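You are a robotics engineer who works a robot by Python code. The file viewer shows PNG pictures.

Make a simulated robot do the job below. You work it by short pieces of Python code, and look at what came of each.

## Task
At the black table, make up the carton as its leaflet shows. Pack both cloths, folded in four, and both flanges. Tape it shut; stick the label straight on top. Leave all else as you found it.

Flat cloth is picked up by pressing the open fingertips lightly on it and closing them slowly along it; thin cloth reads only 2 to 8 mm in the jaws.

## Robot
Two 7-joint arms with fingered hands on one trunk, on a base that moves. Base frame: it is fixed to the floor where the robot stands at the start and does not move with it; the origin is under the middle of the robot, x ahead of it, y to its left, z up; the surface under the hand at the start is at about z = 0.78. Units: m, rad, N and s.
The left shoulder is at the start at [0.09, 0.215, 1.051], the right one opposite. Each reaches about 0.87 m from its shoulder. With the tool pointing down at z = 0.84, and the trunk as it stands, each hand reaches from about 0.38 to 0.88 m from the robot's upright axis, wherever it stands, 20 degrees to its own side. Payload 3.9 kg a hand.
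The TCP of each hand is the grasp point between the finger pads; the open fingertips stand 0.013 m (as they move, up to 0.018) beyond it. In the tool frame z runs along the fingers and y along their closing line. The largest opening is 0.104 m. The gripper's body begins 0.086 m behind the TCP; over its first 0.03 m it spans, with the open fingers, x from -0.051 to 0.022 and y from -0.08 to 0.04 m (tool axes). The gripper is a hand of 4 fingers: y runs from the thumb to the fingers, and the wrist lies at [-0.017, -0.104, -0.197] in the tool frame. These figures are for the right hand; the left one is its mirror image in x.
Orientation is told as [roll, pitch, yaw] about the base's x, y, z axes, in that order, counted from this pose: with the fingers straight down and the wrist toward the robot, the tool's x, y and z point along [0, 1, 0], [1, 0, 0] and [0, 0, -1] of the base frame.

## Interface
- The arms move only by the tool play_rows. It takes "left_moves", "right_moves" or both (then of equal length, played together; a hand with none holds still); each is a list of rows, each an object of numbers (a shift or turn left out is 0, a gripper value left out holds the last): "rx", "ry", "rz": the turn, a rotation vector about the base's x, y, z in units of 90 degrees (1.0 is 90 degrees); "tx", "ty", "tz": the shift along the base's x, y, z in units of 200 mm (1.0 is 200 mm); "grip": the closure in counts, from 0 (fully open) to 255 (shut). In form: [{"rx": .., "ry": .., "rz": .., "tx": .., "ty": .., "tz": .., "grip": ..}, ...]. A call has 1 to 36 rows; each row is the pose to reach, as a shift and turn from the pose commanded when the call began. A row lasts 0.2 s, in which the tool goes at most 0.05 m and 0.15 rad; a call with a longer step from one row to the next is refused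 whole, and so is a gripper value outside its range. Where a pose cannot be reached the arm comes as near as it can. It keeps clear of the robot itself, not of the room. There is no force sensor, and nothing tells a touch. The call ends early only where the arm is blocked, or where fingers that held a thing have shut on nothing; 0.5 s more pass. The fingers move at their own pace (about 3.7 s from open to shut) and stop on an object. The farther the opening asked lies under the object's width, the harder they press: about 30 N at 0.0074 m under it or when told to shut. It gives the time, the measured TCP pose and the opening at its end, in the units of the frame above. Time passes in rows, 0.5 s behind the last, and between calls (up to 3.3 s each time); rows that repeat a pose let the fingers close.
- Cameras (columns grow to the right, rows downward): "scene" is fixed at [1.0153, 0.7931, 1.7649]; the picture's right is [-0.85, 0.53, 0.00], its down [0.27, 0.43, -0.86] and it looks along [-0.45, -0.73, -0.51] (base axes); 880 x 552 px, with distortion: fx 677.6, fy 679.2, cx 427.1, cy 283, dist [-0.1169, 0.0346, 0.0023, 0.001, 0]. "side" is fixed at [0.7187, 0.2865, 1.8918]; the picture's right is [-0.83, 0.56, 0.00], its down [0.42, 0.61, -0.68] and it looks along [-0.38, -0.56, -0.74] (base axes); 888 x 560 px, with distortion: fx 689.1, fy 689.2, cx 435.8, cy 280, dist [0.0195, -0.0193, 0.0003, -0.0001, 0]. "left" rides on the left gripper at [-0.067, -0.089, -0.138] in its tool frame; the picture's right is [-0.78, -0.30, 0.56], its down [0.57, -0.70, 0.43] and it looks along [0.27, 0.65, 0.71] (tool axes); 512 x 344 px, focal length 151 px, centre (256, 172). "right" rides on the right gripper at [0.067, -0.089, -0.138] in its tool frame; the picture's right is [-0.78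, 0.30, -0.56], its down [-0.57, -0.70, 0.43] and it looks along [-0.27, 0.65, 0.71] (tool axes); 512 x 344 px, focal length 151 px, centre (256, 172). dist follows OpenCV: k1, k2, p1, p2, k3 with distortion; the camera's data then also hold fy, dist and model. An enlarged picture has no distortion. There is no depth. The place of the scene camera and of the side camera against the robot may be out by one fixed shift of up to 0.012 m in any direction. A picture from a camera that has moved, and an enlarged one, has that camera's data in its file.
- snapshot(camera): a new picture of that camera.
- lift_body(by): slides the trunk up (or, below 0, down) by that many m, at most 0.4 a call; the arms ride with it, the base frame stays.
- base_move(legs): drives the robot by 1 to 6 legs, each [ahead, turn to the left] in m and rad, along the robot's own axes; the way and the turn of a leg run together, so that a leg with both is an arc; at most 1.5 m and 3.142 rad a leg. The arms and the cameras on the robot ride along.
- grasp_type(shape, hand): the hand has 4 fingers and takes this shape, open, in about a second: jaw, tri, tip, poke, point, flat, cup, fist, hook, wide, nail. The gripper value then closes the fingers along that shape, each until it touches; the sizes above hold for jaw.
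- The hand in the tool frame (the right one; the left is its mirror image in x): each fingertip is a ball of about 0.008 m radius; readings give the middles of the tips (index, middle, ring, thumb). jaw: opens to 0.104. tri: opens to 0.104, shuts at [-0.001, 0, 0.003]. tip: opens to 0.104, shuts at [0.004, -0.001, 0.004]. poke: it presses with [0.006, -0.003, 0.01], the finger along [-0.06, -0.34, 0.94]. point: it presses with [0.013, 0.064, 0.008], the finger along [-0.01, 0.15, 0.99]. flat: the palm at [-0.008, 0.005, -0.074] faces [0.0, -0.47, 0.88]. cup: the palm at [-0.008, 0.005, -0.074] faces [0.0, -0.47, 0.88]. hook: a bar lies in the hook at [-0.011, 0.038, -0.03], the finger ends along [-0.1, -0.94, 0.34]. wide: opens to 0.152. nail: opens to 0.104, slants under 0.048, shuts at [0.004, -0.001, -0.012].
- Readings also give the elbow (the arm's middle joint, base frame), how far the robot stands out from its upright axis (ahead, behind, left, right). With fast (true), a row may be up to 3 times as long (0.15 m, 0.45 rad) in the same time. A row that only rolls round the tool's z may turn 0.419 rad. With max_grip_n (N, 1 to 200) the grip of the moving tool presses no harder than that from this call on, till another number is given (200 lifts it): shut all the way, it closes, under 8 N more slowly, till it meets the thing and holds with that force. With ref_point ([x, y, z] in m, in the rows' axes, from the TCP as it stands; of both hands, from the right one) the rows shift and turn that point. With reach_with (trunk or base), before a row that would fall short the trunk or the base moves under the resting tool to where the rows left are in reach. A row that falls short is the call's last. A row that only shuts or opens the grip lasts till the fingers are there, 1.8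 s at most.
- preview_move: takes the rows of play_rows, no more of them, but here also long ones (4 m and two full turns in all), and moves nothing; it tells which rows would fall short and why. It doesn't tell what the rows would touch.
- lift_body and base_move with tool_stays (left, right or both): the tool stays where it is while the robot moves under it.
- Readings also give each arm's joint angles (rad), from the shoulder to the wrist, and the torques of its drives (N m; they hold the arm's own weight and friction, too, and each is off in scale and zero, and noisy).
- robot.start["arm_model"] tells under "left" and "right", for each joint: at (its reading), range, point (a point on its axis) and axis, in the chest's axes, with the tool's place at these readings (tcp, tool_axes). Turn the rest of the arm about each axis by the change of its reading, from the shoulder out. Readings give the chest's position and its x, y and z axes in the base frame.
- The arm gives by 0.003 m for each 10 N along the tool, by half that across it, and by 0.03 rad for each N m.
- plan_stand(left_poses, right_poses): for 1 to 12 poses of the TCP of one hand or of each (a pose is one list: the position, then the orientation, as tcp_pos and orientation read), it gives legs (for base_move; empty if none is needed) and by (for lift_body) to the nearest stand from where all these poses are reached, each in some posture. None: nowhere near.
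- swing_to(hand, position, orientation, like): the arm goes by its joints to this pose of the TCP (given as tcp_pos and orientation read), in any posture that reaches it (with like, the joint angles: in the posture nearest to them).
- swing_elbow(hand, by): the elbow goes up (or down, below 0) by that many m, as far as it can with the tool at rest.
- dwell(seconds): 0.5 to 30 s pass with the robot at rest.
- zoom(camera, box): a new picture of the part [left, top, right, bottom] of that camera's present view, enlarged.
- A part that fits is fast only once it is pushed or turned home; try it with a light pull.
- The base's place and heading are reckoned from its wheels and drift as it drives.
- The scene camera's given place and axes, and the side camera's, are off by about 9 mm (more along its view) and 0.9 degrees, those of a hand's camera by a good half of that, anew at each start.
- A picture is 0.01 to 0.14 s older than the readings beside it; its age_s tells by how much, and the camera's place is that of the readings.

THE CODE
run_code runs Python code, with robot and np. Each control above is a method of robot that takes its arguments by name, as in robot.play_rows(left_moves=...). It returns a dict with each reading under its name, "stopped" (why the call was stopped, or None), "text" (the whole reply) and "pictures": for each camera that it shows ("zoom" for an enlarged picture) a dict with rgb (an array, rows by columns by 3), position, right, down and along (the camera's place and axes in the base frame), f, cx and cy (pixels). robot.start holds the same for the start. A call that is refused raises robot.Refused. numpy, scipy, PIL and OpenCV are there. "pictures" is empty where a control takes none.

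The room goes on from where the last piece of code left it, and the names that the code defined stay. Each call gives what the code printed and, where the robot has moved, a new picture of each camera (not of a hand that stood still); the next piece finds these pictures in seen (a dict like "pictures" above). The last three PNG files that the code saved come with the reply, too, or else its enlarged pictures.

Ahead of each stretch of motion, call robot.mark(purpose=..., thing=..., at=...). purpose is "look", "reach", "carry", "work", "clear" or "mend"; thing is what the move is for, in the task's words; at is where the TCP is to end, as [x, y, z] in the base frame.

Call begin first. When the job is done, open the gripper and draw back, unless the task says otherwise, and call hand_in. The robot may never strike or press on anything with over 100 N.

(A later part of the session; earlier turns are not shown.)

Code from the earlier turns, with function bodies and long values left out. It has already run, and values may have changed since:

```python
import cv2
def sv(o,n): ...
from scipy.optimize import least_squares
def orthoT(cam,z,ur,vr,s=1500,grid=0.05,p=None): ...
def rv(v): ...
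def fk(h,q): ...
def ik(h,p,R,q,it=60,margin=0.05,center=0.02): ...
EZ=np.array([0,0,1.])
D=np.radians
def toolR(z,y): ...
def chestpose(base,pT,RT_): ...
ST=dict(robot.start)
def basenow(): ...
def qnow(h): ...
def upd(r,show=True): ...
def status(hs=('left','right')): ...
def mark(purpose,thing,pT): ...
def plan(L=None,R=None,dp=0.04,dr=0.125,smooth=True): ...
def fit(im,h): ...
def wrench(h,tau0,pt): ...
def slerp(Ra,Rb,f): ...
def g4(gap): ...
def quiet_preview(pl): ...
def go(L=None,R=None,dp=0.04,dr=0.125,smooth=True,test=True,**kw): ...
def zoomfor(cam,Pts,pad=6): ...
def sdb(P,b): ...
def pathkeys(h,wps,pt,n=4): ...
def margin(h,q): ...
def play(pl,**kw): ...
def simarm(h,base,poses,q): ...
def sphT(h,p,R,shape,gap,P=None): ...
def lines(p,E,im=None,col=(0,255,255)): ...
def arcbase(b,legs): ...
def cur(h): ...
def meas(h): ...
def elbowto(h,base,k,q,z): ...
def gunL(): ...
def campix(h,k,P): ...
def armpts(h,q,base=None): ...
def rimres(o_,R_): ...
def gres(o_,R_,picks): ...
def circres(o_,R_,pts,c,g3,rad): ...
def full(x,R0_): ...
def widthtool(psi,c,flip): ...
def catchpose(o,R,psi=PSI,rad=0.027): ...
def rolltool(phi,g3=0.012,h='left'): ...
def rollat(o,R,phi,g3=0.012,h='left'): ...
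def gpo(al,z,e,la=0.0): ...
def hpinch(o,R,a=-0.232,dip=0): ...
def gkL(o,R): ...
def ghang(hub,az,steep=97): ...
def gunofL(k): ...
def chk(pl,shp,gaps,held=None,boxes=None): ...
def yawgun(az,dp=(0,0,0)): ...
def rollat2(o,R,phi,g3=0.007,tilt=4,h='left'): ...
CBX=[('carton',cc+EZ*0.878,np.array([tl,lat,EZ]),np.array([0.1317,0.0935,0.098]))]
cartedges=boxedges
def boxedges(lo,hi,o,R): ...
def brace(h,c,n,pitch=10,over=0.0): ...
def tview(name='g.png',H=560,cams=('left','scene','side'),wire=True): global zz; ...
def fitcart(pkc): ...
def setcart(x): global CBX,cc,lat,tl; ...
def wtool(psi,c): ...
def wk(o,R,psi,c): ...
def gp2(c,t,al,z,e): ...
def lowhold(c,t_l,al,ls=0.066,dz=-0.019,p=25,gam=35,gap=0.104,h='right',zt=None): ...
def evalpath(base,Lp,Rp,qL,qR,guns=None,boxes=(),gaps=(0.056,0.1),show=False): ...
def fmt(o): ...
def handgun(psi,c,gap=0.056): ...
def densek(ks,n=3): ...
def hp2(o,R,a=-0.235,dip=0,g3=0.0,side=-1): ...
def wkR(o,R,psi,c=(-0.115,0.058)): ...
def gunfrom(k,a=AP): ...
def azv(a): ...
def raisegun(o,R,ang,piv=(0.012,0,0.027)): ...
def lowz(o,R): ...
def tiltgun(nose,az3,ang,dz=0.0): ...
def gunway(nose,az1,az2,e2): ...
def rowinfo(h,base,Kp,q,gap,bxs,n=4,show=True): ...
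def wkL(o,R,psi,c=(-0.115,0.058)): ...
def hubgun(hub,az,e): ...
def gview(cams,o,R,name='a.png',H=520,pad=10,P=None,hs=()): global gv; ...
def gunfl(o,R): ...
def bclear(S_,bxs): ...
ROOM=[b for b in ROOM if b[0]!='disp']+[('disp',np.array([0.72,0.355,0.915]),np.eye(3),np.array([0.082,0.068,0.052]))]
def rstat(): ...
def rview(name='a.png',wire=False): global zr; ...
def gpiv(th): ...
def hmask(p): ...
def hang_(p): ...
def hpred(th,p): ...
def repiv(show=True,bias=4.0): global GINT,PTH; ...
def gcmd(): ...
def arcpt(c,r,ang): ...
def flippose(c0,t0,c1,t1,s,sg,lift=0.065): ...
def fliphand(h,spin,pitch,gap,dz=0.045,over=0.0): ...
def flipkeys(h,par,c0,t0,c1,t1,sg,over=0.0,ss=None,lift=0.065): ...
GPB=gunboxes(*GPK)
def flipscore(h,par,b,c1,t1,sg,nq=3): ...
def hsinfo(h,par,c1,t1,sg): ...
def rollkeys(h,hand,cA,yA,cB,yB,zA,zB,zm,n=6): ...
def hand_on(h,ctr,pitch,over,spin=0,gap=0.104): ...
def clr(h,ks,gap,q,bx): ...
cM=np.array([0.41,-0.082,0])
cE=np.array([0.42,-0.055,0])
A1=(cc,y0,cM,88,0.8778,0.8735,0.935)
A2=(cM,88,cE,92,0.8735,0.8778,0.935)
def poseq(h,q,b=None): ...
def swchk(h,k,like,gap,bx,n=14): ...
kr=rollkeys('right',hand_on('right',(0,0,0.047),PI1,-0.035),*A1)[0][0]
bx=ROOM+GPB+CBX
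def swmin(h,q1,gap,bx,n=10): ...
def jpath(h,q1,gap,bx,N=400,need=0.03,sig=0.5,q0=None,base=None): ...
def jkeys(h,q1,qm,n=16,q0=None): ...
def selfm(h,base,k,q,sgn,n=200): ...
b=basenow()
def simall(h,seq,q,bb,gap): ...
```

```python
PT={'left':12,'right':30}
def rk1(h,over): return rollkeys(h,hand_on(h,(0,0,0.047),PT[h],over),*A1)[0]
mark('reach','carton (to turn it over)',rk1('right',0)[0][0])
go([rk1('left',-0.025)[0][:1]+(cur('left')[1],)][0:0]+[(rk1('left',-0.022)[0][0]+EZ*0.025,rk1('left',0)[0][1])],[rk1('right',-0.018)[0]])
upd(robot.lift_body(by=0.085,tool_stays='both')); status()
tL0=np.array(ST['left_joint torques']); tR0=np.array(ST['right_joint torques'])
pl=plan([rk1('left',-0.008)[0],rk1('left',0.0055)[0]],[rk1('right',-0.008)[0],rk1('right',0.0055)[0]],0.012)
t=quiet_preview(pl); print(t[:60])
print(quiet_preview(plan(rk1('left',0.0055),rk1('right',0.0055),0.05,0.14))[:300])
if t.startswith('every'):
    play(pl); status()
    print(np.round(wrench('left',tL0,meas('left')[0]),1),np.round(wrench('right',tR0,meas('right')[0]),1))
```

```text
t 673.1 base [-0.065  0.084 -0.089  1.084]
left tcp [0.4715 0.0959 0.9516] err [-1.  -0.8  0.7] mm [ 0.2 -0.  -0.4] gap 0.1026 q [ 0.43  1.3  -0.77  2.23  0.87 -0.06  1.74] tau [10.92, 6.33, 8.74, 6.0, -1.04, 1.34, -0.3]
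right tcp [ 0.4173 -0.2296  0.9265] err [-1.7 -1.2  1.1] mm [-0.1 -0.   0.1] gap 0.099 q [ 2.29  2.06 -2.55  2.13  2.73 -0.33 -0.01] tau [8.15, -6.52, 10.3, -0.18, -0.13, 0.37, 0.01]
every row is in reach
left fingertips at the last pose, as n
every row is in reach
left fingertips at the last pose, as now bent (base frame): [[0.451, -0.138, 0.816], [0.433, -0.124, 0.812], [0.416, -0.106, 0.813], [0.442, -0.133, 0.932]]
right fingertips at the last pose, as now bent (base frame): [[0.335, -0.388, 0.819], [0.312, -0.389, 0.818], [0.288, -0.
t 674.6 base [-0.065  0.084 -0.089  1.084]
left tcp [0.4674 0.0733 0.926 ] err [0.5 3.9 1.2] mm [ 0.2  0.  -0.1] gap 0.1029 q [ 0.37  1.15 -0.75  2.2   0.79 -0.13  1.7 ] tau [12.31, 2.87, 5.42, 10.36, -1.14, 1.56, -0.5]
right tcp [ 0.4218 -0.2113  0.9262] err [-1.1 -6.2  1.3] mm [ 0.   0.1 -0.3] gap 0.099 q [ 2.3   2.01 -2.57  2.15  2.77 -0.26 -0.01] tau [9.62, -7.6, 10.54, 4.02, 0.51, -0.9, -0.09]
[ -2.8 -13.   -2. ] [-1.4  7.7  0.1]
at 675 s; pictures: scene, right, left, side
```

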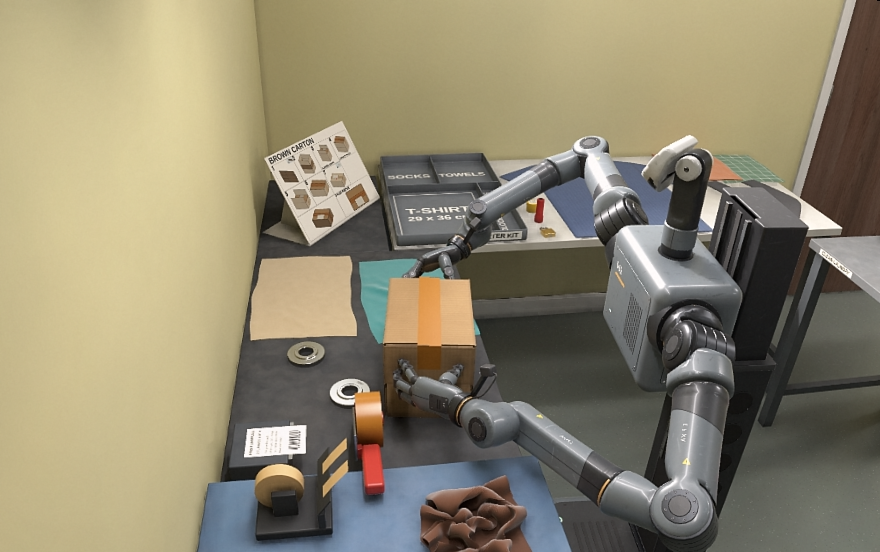

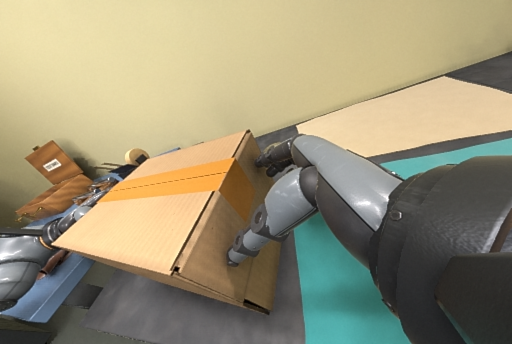

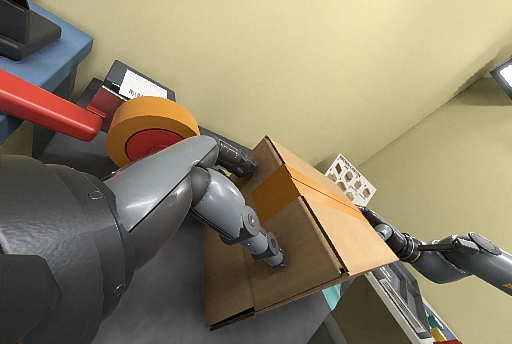

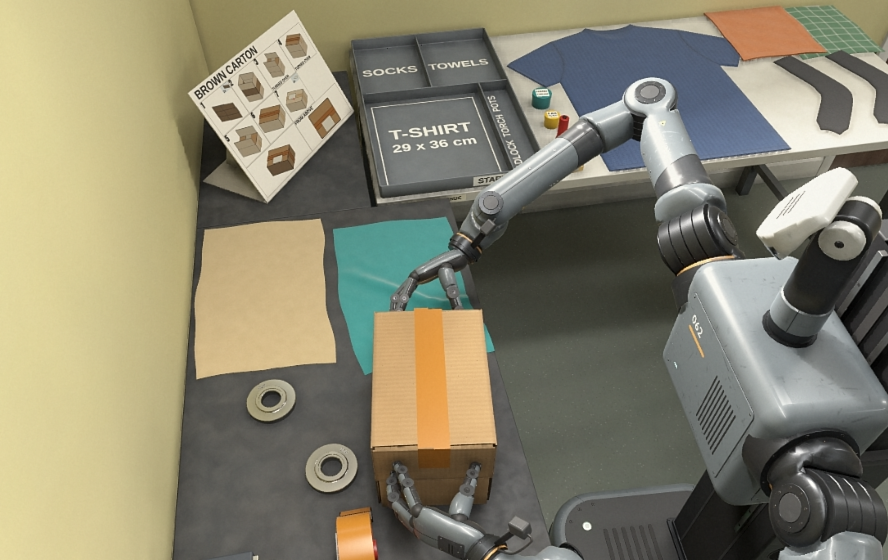

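```python
K={h:rollkeys(h,hand_on(h,(0,0,0.047),PT[h],0.0055),*A1,n=12)[0] for h in PT}
pl=plan(K['left'][1:],K['right'][1:],0.02,0.09); print(len(pl['left']))
t=quiet_preview(pl); print(t[:60])
if t.startswith('every'):
    mark('work','turn the carton over',K['right'][-1][0]); play(pl); status()
```

```text
21
every row is in reach
left fingertips at the last pose, as n
t 679.3 base [-0.065  0.084 -0.089  1.084]
left tcp [0.4617 0.0588 0.8752] err [-0.2  4.3  1.7] mm [-1.1  0.   0.1] gap 0.1011 q [ 0.82  1.05 -0.83  1.86  2.04 -1.08  2.13] tau [14.39, 0.3, 7.19, 7.41, 0.32, 1.23, -0.24]
right tcp [ 0.4512 -0.2296  0.8746] err [-1.  -6.4  1. ] mm [-1.5 -0.2 -0.3] gap 0.0973 q [ 1.4   1.12 -1.62  1.04  2.61 -1.7   1.13] tau [20.84, 1.14, 10.56, 1.7, 2.76, -0.19, -0.28]
at 679 s; pictures: scene, right, left, side
```

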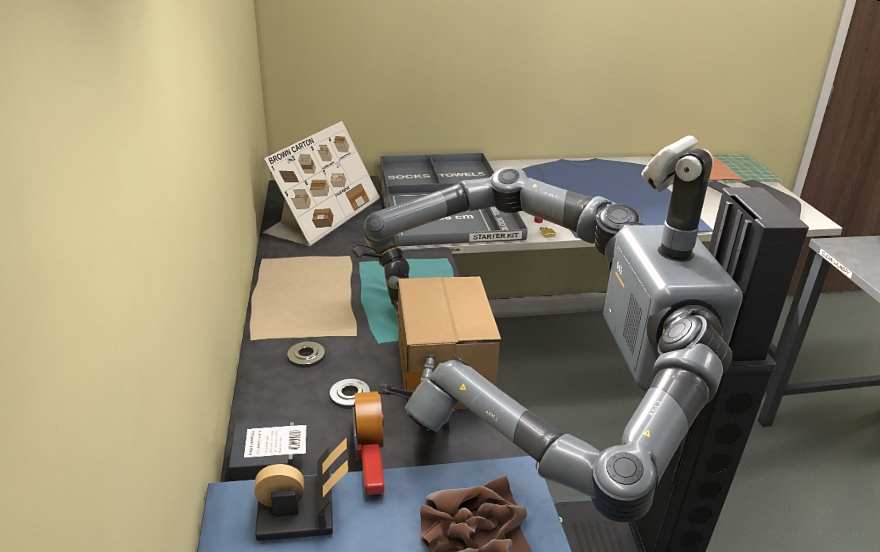

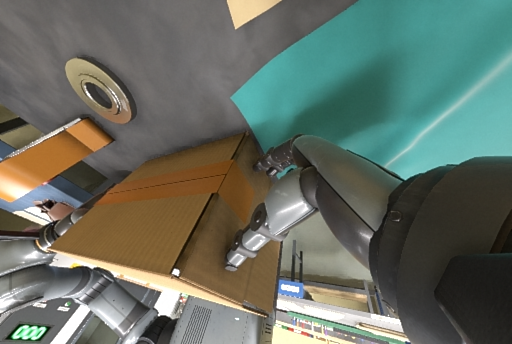

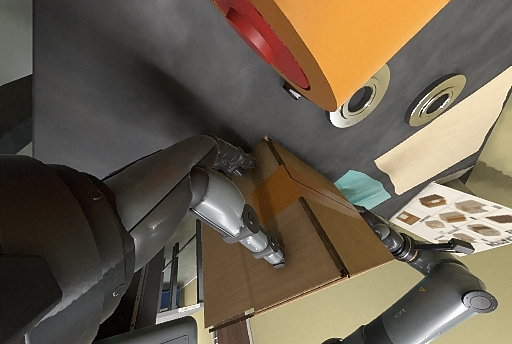

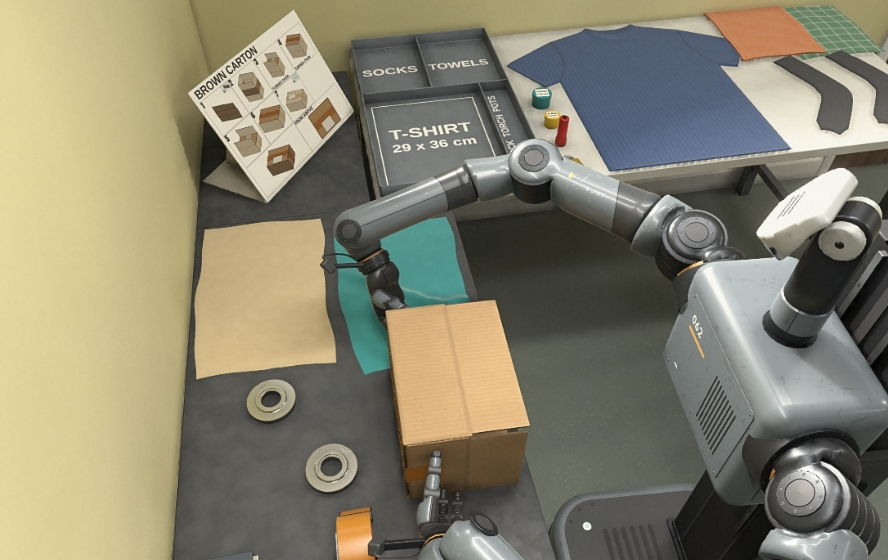

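```python
q,z=elbowto('right',basenow(),cur('right'),qnow('right'),0.96); e0=armpts('right',qnow('right'))[3][2]; print(np.round(q,2),z,e0)
mark('reach','carton (second quarter of the turn)',cur('right')[0])
PT2={'left':20,'right':25}
def rk2(h,over,n=6): return rollkeys(h,hand_on(h,(0,-0.031,0),PT2[h],over,0,0.035),*A2,n=n)[0]
tM=azv(88); sg_={'left':1,'right':-1}
go([(cur('left')[0]+tM*0.018,cur('left')[1],60)],[(cur('right')[0]-tM*0.02,cur('right')[1],60)],0.012)
upd(robot.swing_elbow(hand='right',by=float(max(z-e0,-0.2)))); upd(robot.lift_body(by=0.075,tool_stays='both')); status()
W={}
for h in PT2:
    k=cur(h); k2=rk2(h,-0.015)[0]
    W[h]=pathkeys(h,[((k[0]+k2[0])/2+EZ*0.02+tM*sg_[h]*0.008,slerp(k[1],k2[1],0.5),g4(0.035)),k2+(g4(0.035),)],np.zeros(3))
pl=plan(W['left'],W['right'])
CB2=[('carton',cM+EZ*0.8735,np.array([tM,np.cross(tM,EZ),EZ]),np.array([0.1317,0.0978,0.0935]))]
for h in pl: clr(h,pl[h],0.07,qnow(h),ROOM+GPB+CB2); clr(h,pl[h]+rk2(h,0.0055),0.035,qnow(h),ROOM+GPB)
print(quiet_preview(pl)[:100])
zc=[zoomfor(c_,np.array([cM+tM*a_+EZ*z_+[b_,0,0] for a_ in(-.14,.14) for b_ in(-.1,.1) for z_ in (0.78,0.98)]),pad=4) for c_ in ('side','scene')]
sv(np.hstack([fit(lines(z,cartedges(cM,tM,np.cross(tM,EZ),0.78,0.967,0.1317,0.0978)),800) for z in zc]),'a.png')
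```

```text
[ 0.89  0.99 -0.65  1.12  2.06 -1.95  1.39] 1.0181144250591083 1.1194994404818572
t 683.8 base [-0.065  0.084 -0.089  1.158]
left tcp [0.462  0.0715 0.8735] err [-1.1 -0.9 -0. ] mm [-0.2  0.1 -0.2] gap 0.0801 q [ 0.75  1.   -0.91  1.76  1.99 -1.04  1.99] tau [15.08, 5.38, 8.39, 6.54, -0.19, 0.85, -0.19]
right tcp [ 0.4516 -0.2445  0.8753] err [-1.3 -0.9  0.3] mm [-0.1  0.1  0.1] gap 0.0798 q [ 0.87  0.86 -0.64  0.89  1.89 -1.94  1.2 ] tau [18.29, 9.72, 7.15, 3.17, 0.22, -0.33, 0.0]
left ik 0.000 m 0.32 [(14, 'carton', 'f0', 0), (19, 'blue', 'arm', 13), (23, 'roll', 'cam', 0)] [ 0.7  1.  -0.9  1.8  1.9 -1.   2. ] [ 0.   0.8 -0.7  2.1  0.2 -0.2  1.8]
left ik 0.000 m 0.25 [(11, 'table', 'f1', 22), (19, 'blue', 'arm', 13), (23, 'roll', 'cam', 0)] [ 0.7  1.  -0.9  1.8  1.9 -1.   2. ] [ 0.5  1.  -0.8  1.9  1.8 -1.1  2. ]
right ik 0.000 m 0.13 [(15, 'carton', 'th', 13), (37, 'table', 'f1', 0), (255, 'white', 'arm', 13)] [ 0.8  0.9 -0.7  1.   1.9 -1.9  1.2] [-0.1  0.9  0.   1.8  1.9 -0.8  0.2]
right ik 0.000 m 0.13 [(12, 'table', 'f1', 22), (255, 'white', 'arm', 13), (283, 'leaf', 'arm', 3)] [ 0.8  0.9 -0.7  1.   1.9 -1.9  1.2] [ 0.7  1.  -0.7  1.2  2.  -1.7  1.4]
every row is in reach
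left fingertips at the last pose, as now bent (base frame): [[0.481, -0.127, 0
at 684 s; pictures: scene, right, left, side
```

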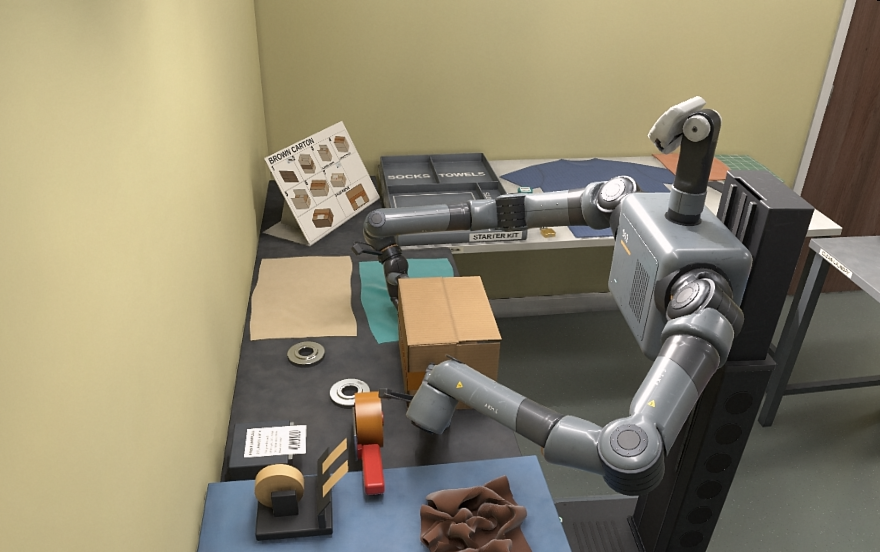

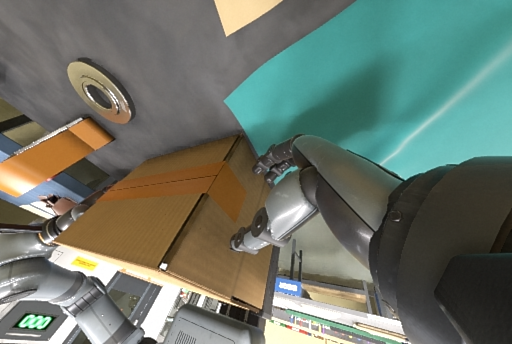

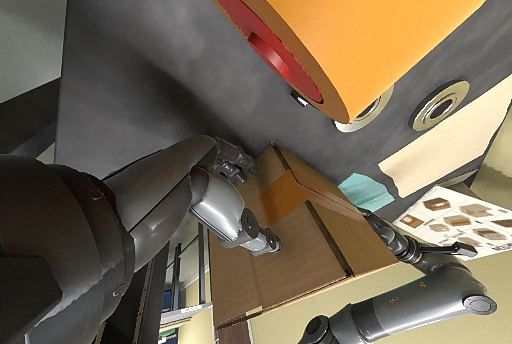

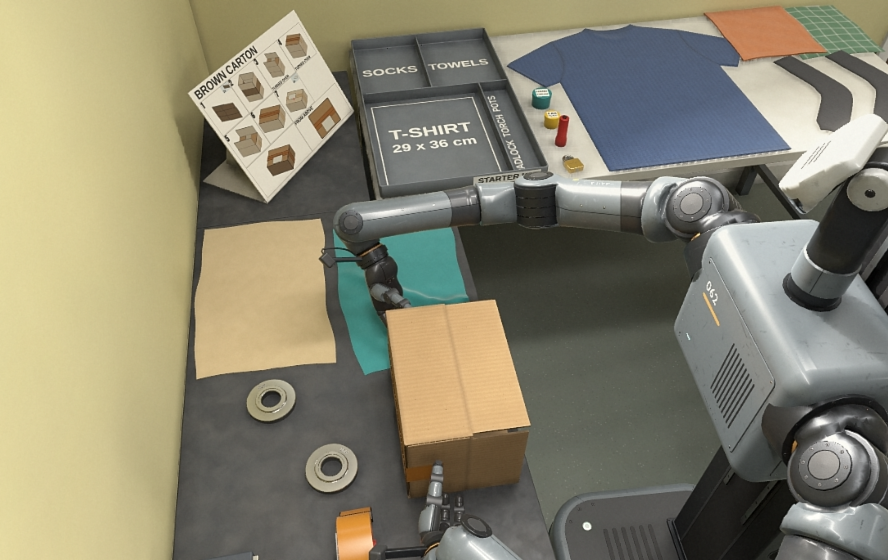

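```python
_sv0=sv
def sv(im,name):
    im=np.asarray(im)
    if im.shape[1]>1980: im=cv2.resize(im,(1980,int(im.shape[0]*1980/im.shape[1])),interpolation=cv2.INTER_AREA)
    _sv0(im,name)
play(pl); status()
zc=[zoomfor(c_,np.array([cM+tM*a_+EZ*z_+[b_,0,0] for a_ in(-.14,.14) for b_ in(-.1,.1) for z_ in (0.78,0.98)]),pad=4) for c_ in ('side','scene')]
sv(np.hstack([fit(lines(z,cartedges(cM,tM,np.cross(tM,EZ),0.78,0.967,0.1317,0.0978)),800) for z in zc]),'a.png')
```

```text
t 687.0 base [-0.065  0.084 -0.089  1.16 ]
left tcp [0.4452 0.0757 0.8751] err [-1.4 -0.9  1.6] mm [ 0.3 -0.1 -0. ] gap 0.0333 q [ 0.04  0.84 -0.74  2.06  0.1  -0.22  1.89] tau [7.99, 2.39, 5.52, 9.41, -1.09, 1.19, -0.3]
right tcp [ 0.4334 -0.2446  0.8756] err [-2.1 -1.5  2. ] mm [-0.1  0.  -0.2] gap 0.0333 q [-0.14  0.95  0.05  1.84  1.94 -0.78  0.2 ] tau [8.94, 10.12, 8.75, 4.47, 0.22, 0.45, 0.01]
at 687 s; pictures: scene, right, left, side, a.png
```

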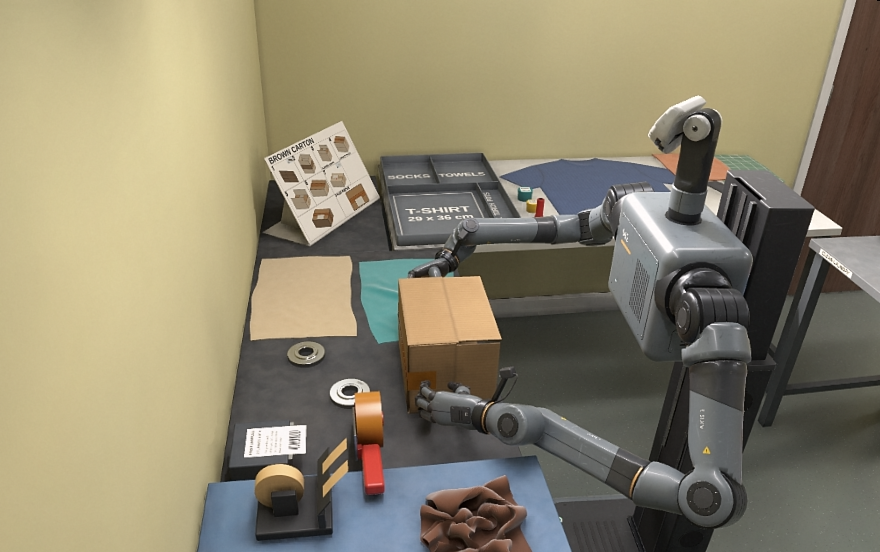

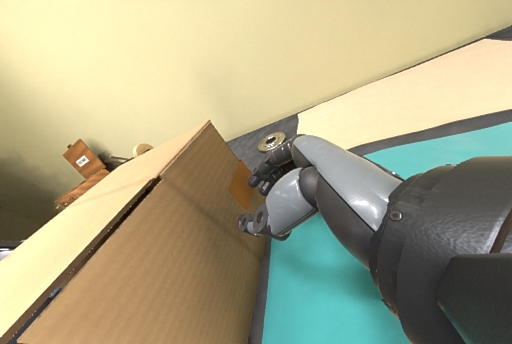

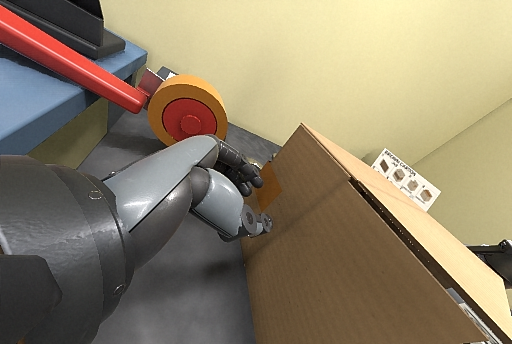

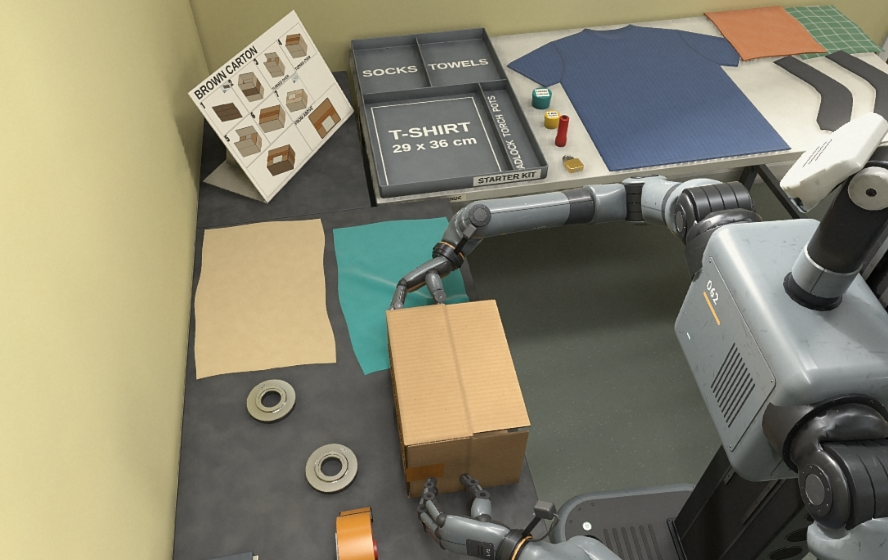

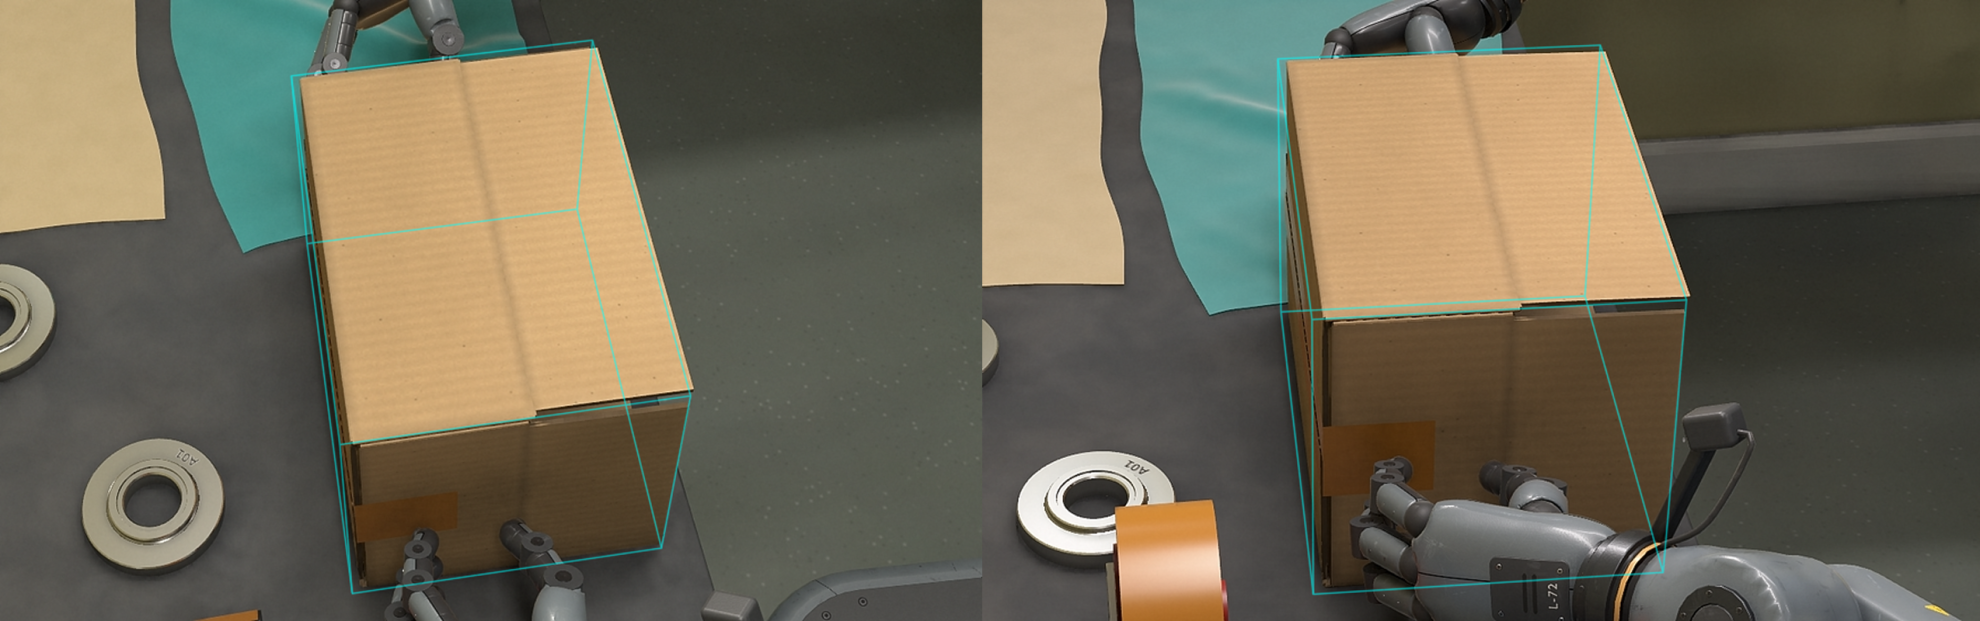

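```python
A2=(cM,88,cE,91,0.8735,0.8755,0.937)
tL0=np.array(ST['left_joint torques']); tR0=np.array(ST['right_joint torques'])
go([rk2('left',0.0055)[0]],[rk2('right',0.0055)[0]],0.008); status()
FL=wrench('left',tL0,meas('left')[0]); FR=wrench('right',tR0,meas('right')[0]); print(np.round(FL,1),np.round(FR,1))
if FL[1]<-5 and FR[1]>5:
    pl=plan(rk2('left',0.0055,12)[1:],rk2('right',0.0055,12)[1:],0.02,0.09)
    t=quiet_preview(pl); print(t[:60])
    if t.startswith('every'):
        mark('work','turn the carton over',pl['right'][-1][0]); play(pl); status()
```

```text
t 688.1 base [-0.066  0.084 -0.089  1.16 ]
left tcp [0.4456 0.0635 0.876 ] err [-0.2  7.5  2.4] mm [ 0.5 -0.  -0.1] gap 0.035 q [ 0.06  0.81 -0.75  2.05  0.1  -0.26  1.88] tau [9.47, -3.18, -0.47, 13.31, -1.17, 2.18, -0.41]
right tcp [ 0.4345 -0.2325  0.8772] err [-1.7 -9.9  3.7] mm [-0.2 -0.  -0.1] gap 0.0343 q [-0.13  0.95  0.02  1.87  1.91 -0.76  0.24] tau [10.48, 4.91, 2.56, 10.65, 2.19, -1.06, -0.07]
[  0.8 -19.3  -3.4] [ 3.4 19.1 -3.2]
every row is in reach
left fingertips at the last pose, as n
t 692.8 base [-0.065  0.084 -0.089  1.159]
left tcp [0.4182 0.0926 0.8442] err [ 0.6  8.3 -0.2] mm [-0.8 -0.2  0.1] gap 0.0353 q [ 0.63  1.03 -0.87  1.84  1.94 -1.1   1.93] tau [16.69, -4.07, 8.12, 10.97, 1.4, 2.31, -0.01]
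right tcp [ 0.4212 -0.2055  0.8459] err [ -1.3 -10.9   1.4] mm [ 0.4 -0.  -0.1] gap 0.0343 q [ 0.68  0.95 -0.64  1.23  1.95 -1.77  1.35] tau [18.02, -0.22, 7.46, 8.18, 2.94, 1.02, 0.34]
at 693 s; pictures: scene, right, left, side
```

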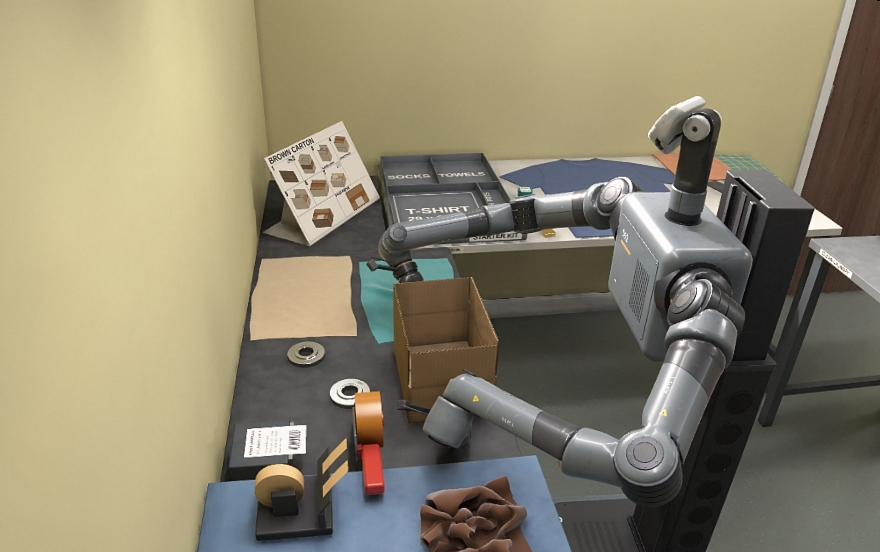

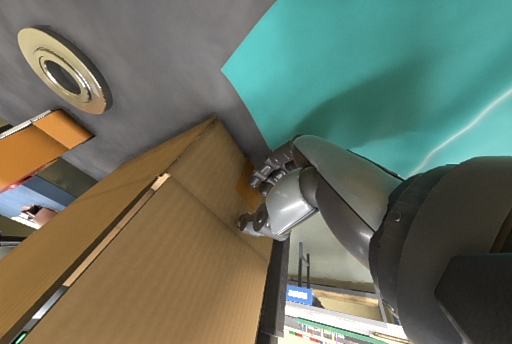

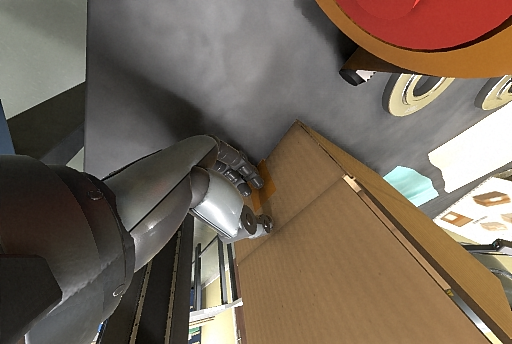

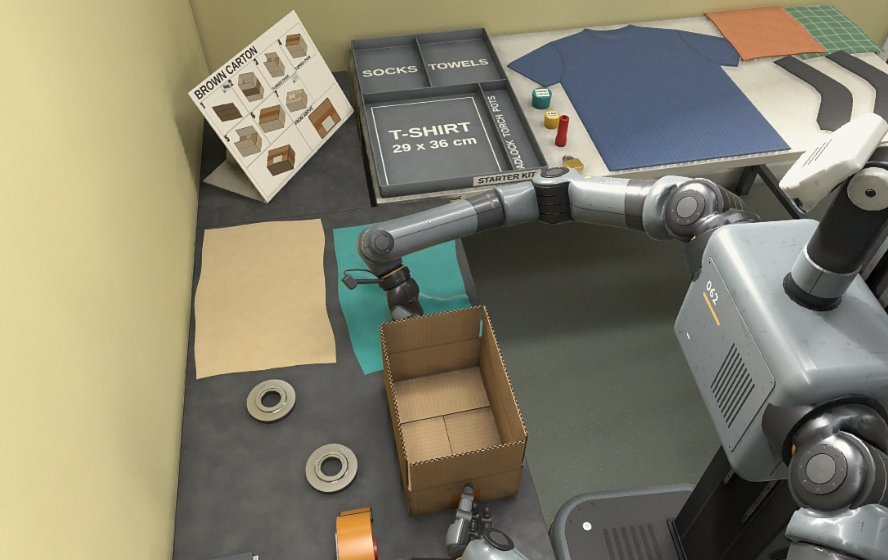

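```python
for d in (0.03,0.05,0.065):
    k=cur('left'); clr('left',[(k[0]+[0,d,0.004],k[1]),(k[0]+[0,d+0.025,0.01],k[1]),(k[0]+[0,d+0.03,0.1],k[1])],0.035,qnow('left'),ROOM+GPB)
```

```text
left ik 0.000 m 0.54 [(3, 'blue', 'palm', 1), (13, 'table', 'f1', 0), (18, 'brown', 'arm', 1)] [ 0.6  1.1 -0.8  1.9  2.  -1.1  1.9] [ 0.6  1.2 -0.7  2.   2.1 -1.2  2. ]
left ik 0.000 m 0.55 [(-15, 'blue', 'palm', 1), (3, 'brown', 'base', 1), (13, 'table', 'f1', 0)] [ 0.6  1.1 -0.8  1.8  2.  -1.1  1.9] [ 0.6  1.3 -0.6  2.   2.2 -1.2  1.9]
left ik 0.000 m 0.56 [(-26, 'blue', 'palm', 1), (-8, 'brown', 'base', 1), (13, 'table', 'f1', 0)] [ 0.6  1.1 -0.8  1.8  2.  -1.2  1.8] [ 0.6  1.3 -0.6  2.   2.2 -1.3  1.9]
at 693 s; pictures: none, as the robot has not moved
```

```python
def Rd(yaw=0,side=0.0,fwd=0.0):
    """fingers down, closing line along yaw; side>0 leans the wrist to the left of that line, fwd>0 leans it back"""
    y=azv(yaw); return rv(np.cross(EZ,y)*D(-fwd))@rv(y*D(-side))@toolR(-EZ,y)
print(np.round(Rd(0,20)[:,2],2),np.round(Rd(0,0,20)[:,2],2))
kL=cur('left'); kR=cur('right'); gC=g4(0.07)
L=pathkeys('left',[(kL[0]+[0,0.022,0.004],kL[1]),(kL[0]+[-0.01,0.05,0.10],kL[1]),(np.array([0.39,0.19,1.03]),slerp(kL[1],Rd(-5),0.5),gC),(np.array([0.37,0.23,1.08]),Rd(-5),gC)],np.zeros(3))
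Rk=pathkeys('right',[(kR[0]+[0,-0.028,0.004],kR[1]),(kR[0]+[-0.01,-0.055,0.10],kR[1]),(np.array([0.39,-0.26,1.03]),slerp(kR[1],Rd(-5),0.5),gC),(np.array([0.35,-0.19,1.08]),Rd(-5),gC)],np.zeros(3))
setcart([cE[0],cE[1],D(91)])
pl=plan(L,Rk)
for h in pl: clr(h,pl[h],0.06,qnow(h),ROOM+GPB); print([bclear(sphT(h,*k[:2],'jaw',0.05),CBX)[0] for k in pl[h]])
t=quiet_preview(pl); print(t[:200])
if t.startswith('every'):
    mark('clear','carton',Rk[-1][0]); play(pl); status()
    sv(np.vstack([orthoT('side',0.781,(0.28,0.89),(-0.75,0.0),1300),]),'a.png'); sv(orthoT('scene',0.781,(0.28,0.89),(-0.75,0.0),1300),'b.png')
```

```text
[ 0.   -0.34 -0.94] [ 0.34  0.   -0.94]
left ik 0.043 m 0.05 [(7, 'table', 'f1', 0), (24, 'roll', 'cam', 0), (25, 'blue', 'base', 0)] [ 0.6  1.  -0.9  1.9  1.9 -1.1  1.9] [ 0.7  1.  -0.2  2.5  1.1 -2.   1.1]
[10, 27, 36, 46, 52, 61, 70, 78, 86, 95, 103, 112, 120, 128, 135, 143, 150, 157, 163, 166]
right ik 0.023 m 0.05 [(8, 'table', 'f1', 0), (288, 'white', 'arm', 1), (292, 'leaf', 'arm', 2)] [ 0.7  1.  -0.7  1.2  2.  -1.8  1.3] [ 0.3  2.5  0.   2.5  2.  -0.7  1. ]
[14, 35, 44, 50, 52, 56, 60, 62, 64, 67, 70, 73, 75, 77, 77, 78, 80, 84, 89, 93]
left hand would fall short: row 18, 19, 20 (row 18: joint 4, 6 at its end (1 is at the shoulder); short by 0.01 m and 0.175 rad; another posture of the arm reaches the last pose; with reach_with the r
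at 693 s; pictures: scene, side
```

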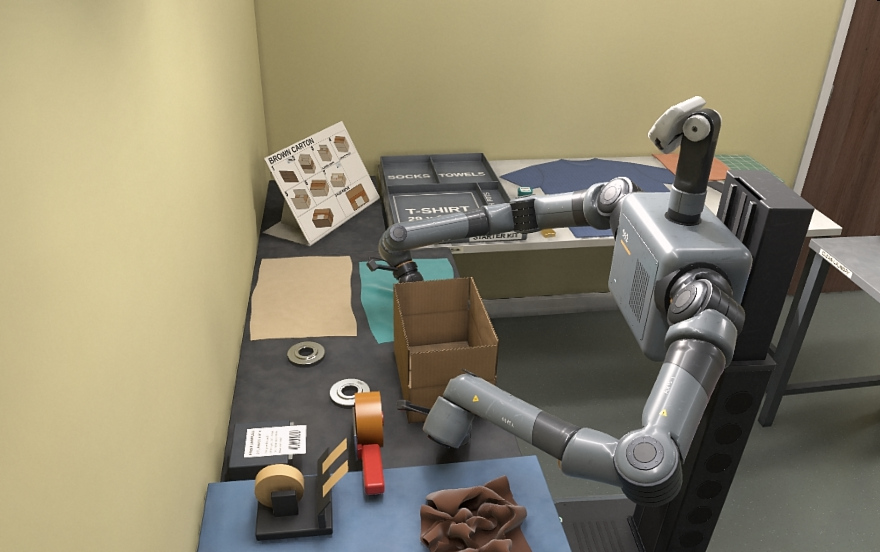

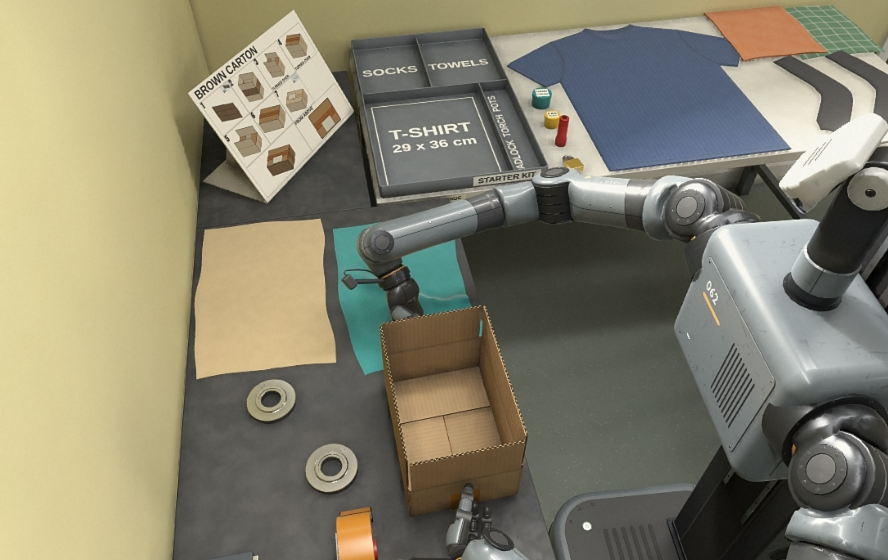

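```python
Re=Rd(-5,0,20)
L=pathkeys('left',[(kL[0]+[0,0.022,0.005],kL[1]),(kL[0]+[-0.005,0.05,0.10],kL[1]),(np.array([0.44,0.18,1.01]),slerp(kL[1],Re,0.5),gC),(np.array([0.49,0.22,1.04]),Re,gC)],np.zeros(3))
Rk=pathkeys('right',[(kR[0]+[0,-0.028,0.005],kR[1]),(kR[0]+[0,-0.055,0.10],kR[1]),(np.array([0.44,-0.27,1.01]),slerp(kR[1],Re,0.5),gC),(np.array([0.46,-0.24,1.04]),Re,gC)],np.zeros(3))
pl=plan(L,Rk)
for h in pl: clr(h,pl[h],0.06,qnow(h),ROOM+GPB)
t=quiet_preview(pl); print(t[:200])
if t.startswith('every'):
    mark('clear','carton',Rk[-1][0]); play(pl); status()
    sv(np.hstack([orthoT(c_,0.781,(0.28,0.89),(-0.75,0.0),1300) for c_ in ('side','scene')]),'a.png')
```

```text
left ik 0.000 m 0.05 [(8, 'table', 'f1', 0), (24, 'roll', 'cam', 0), (25, 'blue', 'base', 0)] [ 0.6  1.  -0.9  1.9  1.9 -1.1  1.9] [ 0.5  1.2 -0.5  2.5  0.4 -1.4  1.2]
right ik 0.000 m 0.09 [(8, 'table', 'f1', 0), (289, 'white', 'arm', 1), (293, 'leaf', 'arm', 2)] [ 0.7  1.  -0.7  1.2  2.  -1.8  1.3] [ 0.6  1.9 -0.7  2.4  0.6 -0.8  1.5]
every row is in reach
left fingertips at the last pose, as now bent (base frame): [[0.554, -0.007, 1.043], [0.563, 0.011, 1.043], [0.573, 0.029, 1.046], [0.514, 0.024, 1.027]]
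right fingertips at the 
t 697.6 base [-0.065  0.084 -0.089  1.159]
left tcp [0.4874 0.2186 1.0403] err [-1.8 -1.   1.7] mm [ 0.2  0.4 -0. ] gap 0.0711 q [ 0.85  1.55 -0.92  2.5   0.55 -1.19  1.45] tau [10.65, 5.06, 8.2, 2.27, -1.47, 0.46, -0.19]
right tcp [ 0.4582 -0.2412  1.0415] err [-1.8 -1.2  1.6] mm [-0.3 -0.1 -0.1] gap 0.07 q [ 0.28  1.85 -0.41  2.41  0.62 -0.79  1.4 ] tau [8.7, 8.87, 9.43, -1.22, -1.06, 0.28, 0.11]
at 698 s; pictures: scene, right, left, side, a.png
```

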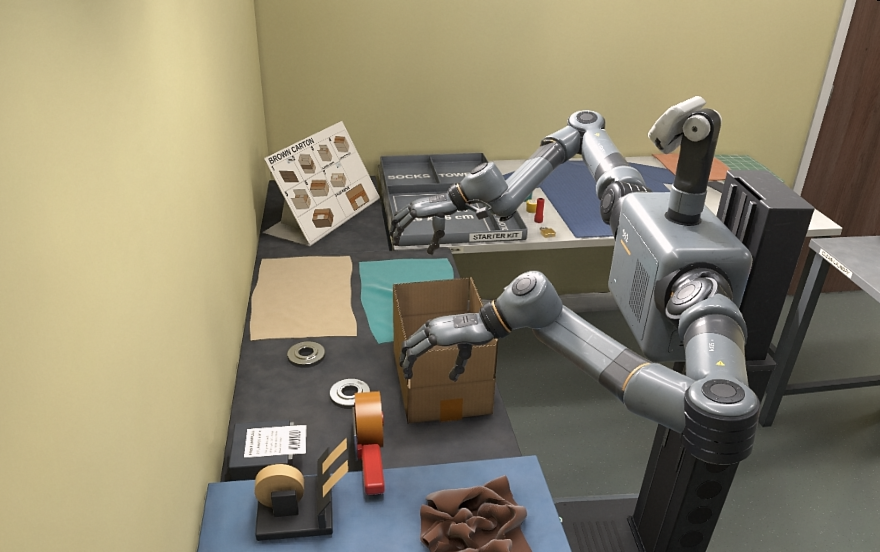

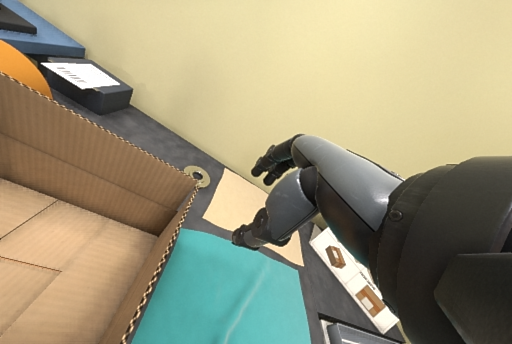

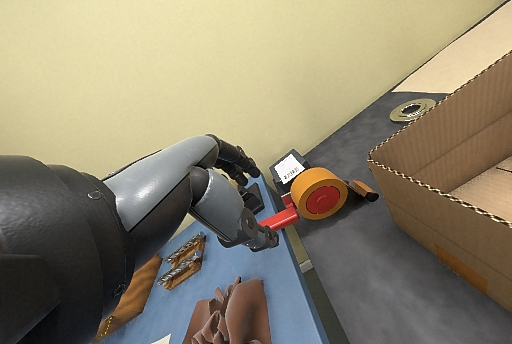

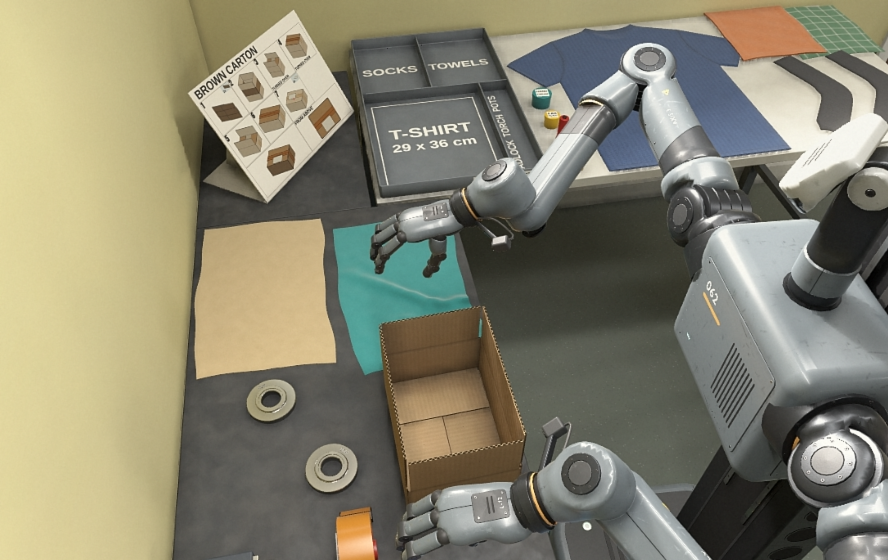

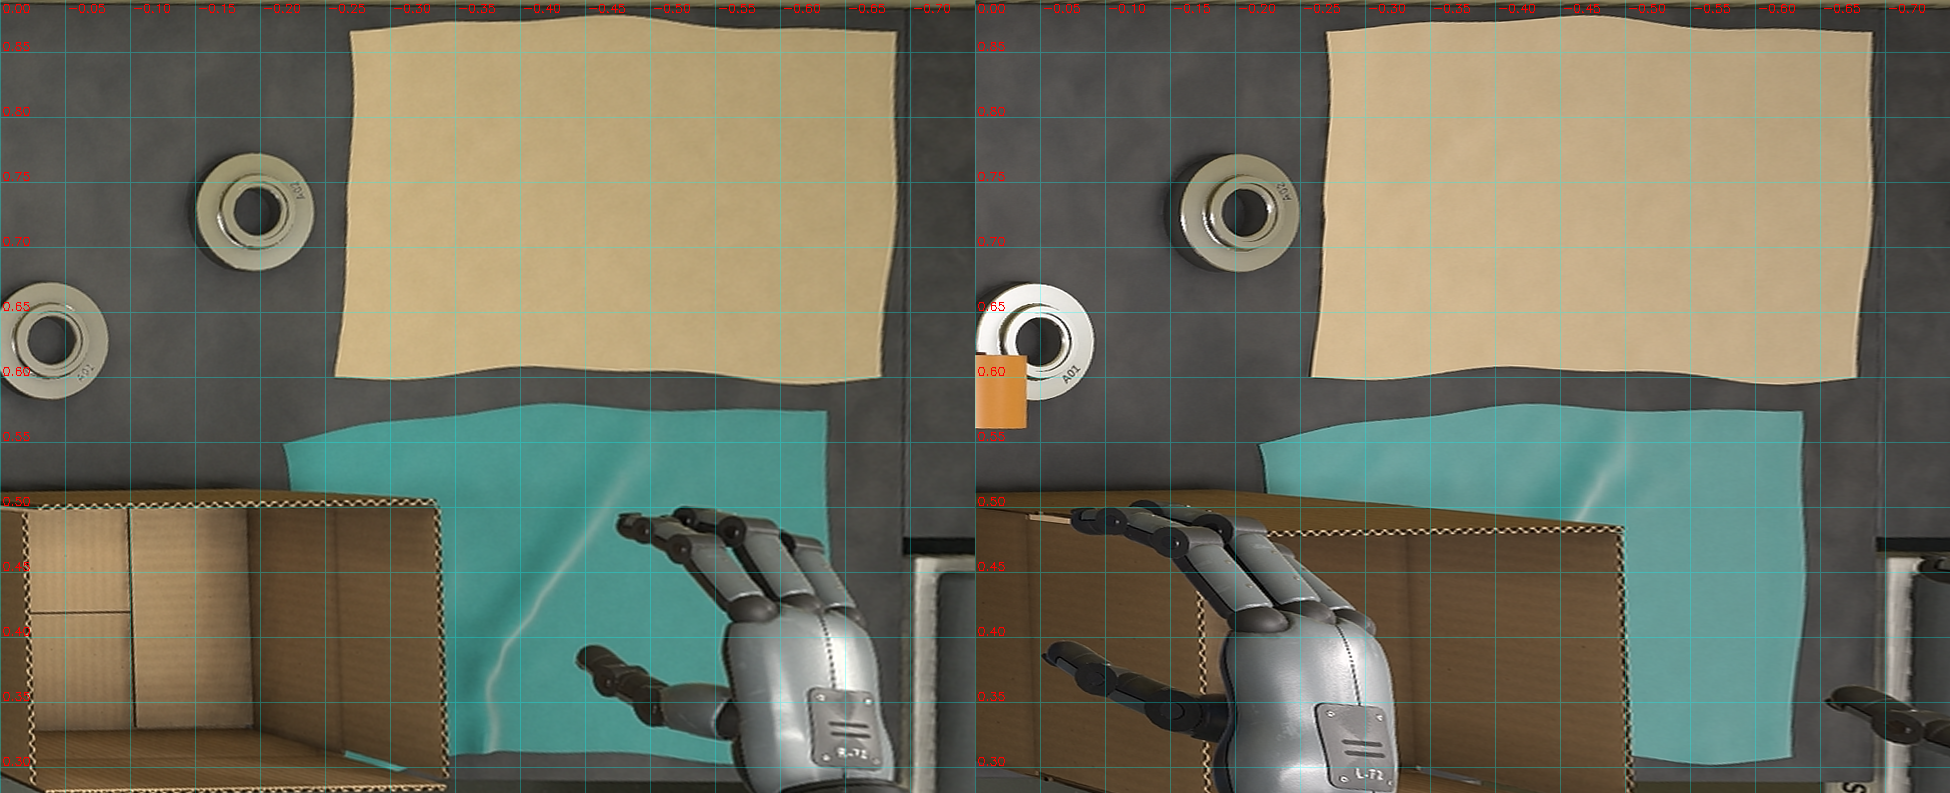

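```python
b0=basenow(); tgt=(-0.05,-0.41,D(0))
def f_(x): e=arcbase(b0,[(x[0],D(-80)),(x[1],0),(0.12,D(85.1))]); return [e[0]-tgt[0],e[1]-tgt[1]]
x=least_squares(f_,[-0.1,0.5]).x; legs=[[float(x[0]),D(-80)],[float(x[1]),0.0],[0.12,float(D(80)-b0[2])]]; print(legs,np.round(arcbase(b0,legs),3))
def sweep(legs,bx,gaps=(0.07,0.07),extra=None):
    b=basenow(); out=[]
    for d,a in legs:
        for w in np.linspace(0.1,1,10):
            bb=arcbase(b,[(d*w,a*w)])
            for h,g_ in zip(('left','right'),gaps):
                q=qnow(h); out.append(bclear(sphT(h,*poseq(h,q,bb),'jaw',g_,armpts(h,q,bb)),bx)+(h,))
        b=arcbase(b,[(d,a)])
    return sorted(out)[:3]
print(sweep(legs,ROOM+GPB+CBX))
print({k:v for k,v in ST.items() if 'stand' in k or 'out' in k})
for zz in (1.08,1.16,1.24):
  bb=(tgt[0],tgt[1],0,zz); o=[]
  for h,p_,R_ in [('left',(0.335,-0.28,0.79),Rd(0)),('right',(0.345,-0.60,0.79),Rd(0)),('left',(0.45,-0.25,0.93),Rd(0)),('left',(0.63,-0.285,0.79),Rd(0)),('right',(0.63,-0.65,0.79),Rd(0)),('right',(0.5,-0.61,0.79),Rd(90)),('right',(0.5,-0.25,0.79),Rd(90)),('left',(0.5,-0.25,0.79),Rd(90)),('left',(0.42,-0.13,1.2),Rd(90)),('left',(0.42,0.02,0.82),Rd(90)),('left',(0.725,-0.188,0.79),Rd(0))]:
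    pc,Rc=chestpose(bb,np.array(p_),R_); q,ep,er,_=ik(h,pc,Rc,qnow(h),it=80,center=0.04); o.append('%.2f'%margin(h,q) if ep<0.001 and er<0.01 else 'x%.3f'%ep)
  print(zz,o)
```

```text
[[-0.17147405284534656, np.float64(-1.3962634015954636)], [0.5339263722543269, 0.0], [0.12, 1.4848515052337354]] [-0.05  -0.41   0.     1.159]
[(40, 'carton', 'th', 'left'), (40, 'carton', 'th', 'left'), (40, 'carton', 'th', 'left')]
{'stands out': [0.61, 0.24, 0.56, 0.58], "left joints allow a turn about the tool's z of": [4.363, -1.571], "right joints allow a turn about the tool's z of": [1.745, -0.524], 'left hand out of reach, approached as far as the arm can': "row 5 (row 5: the arm would meet the robot's body; short by 0.024 m and 0.0 rad)"}
1.08 ['0.05', 'x0.029', '0.06', '0.87', '0.85', '0.78', '0.77', '0.10', '0.05', '0.16', '1.10']
1.16 ['0.14', '0.08', '0.09', '1.02', '0.99', '0.90', '0.69', '0.08', '0.05', '0.25', '0.92']
1.24 ['0.33', '0.30', '0.20', '1.03', '1.17', '0.95', '0.55', '0.11', '0.05', '0.36', '0.49']
at 698 s; pictures: none, as the robot has not moved
```

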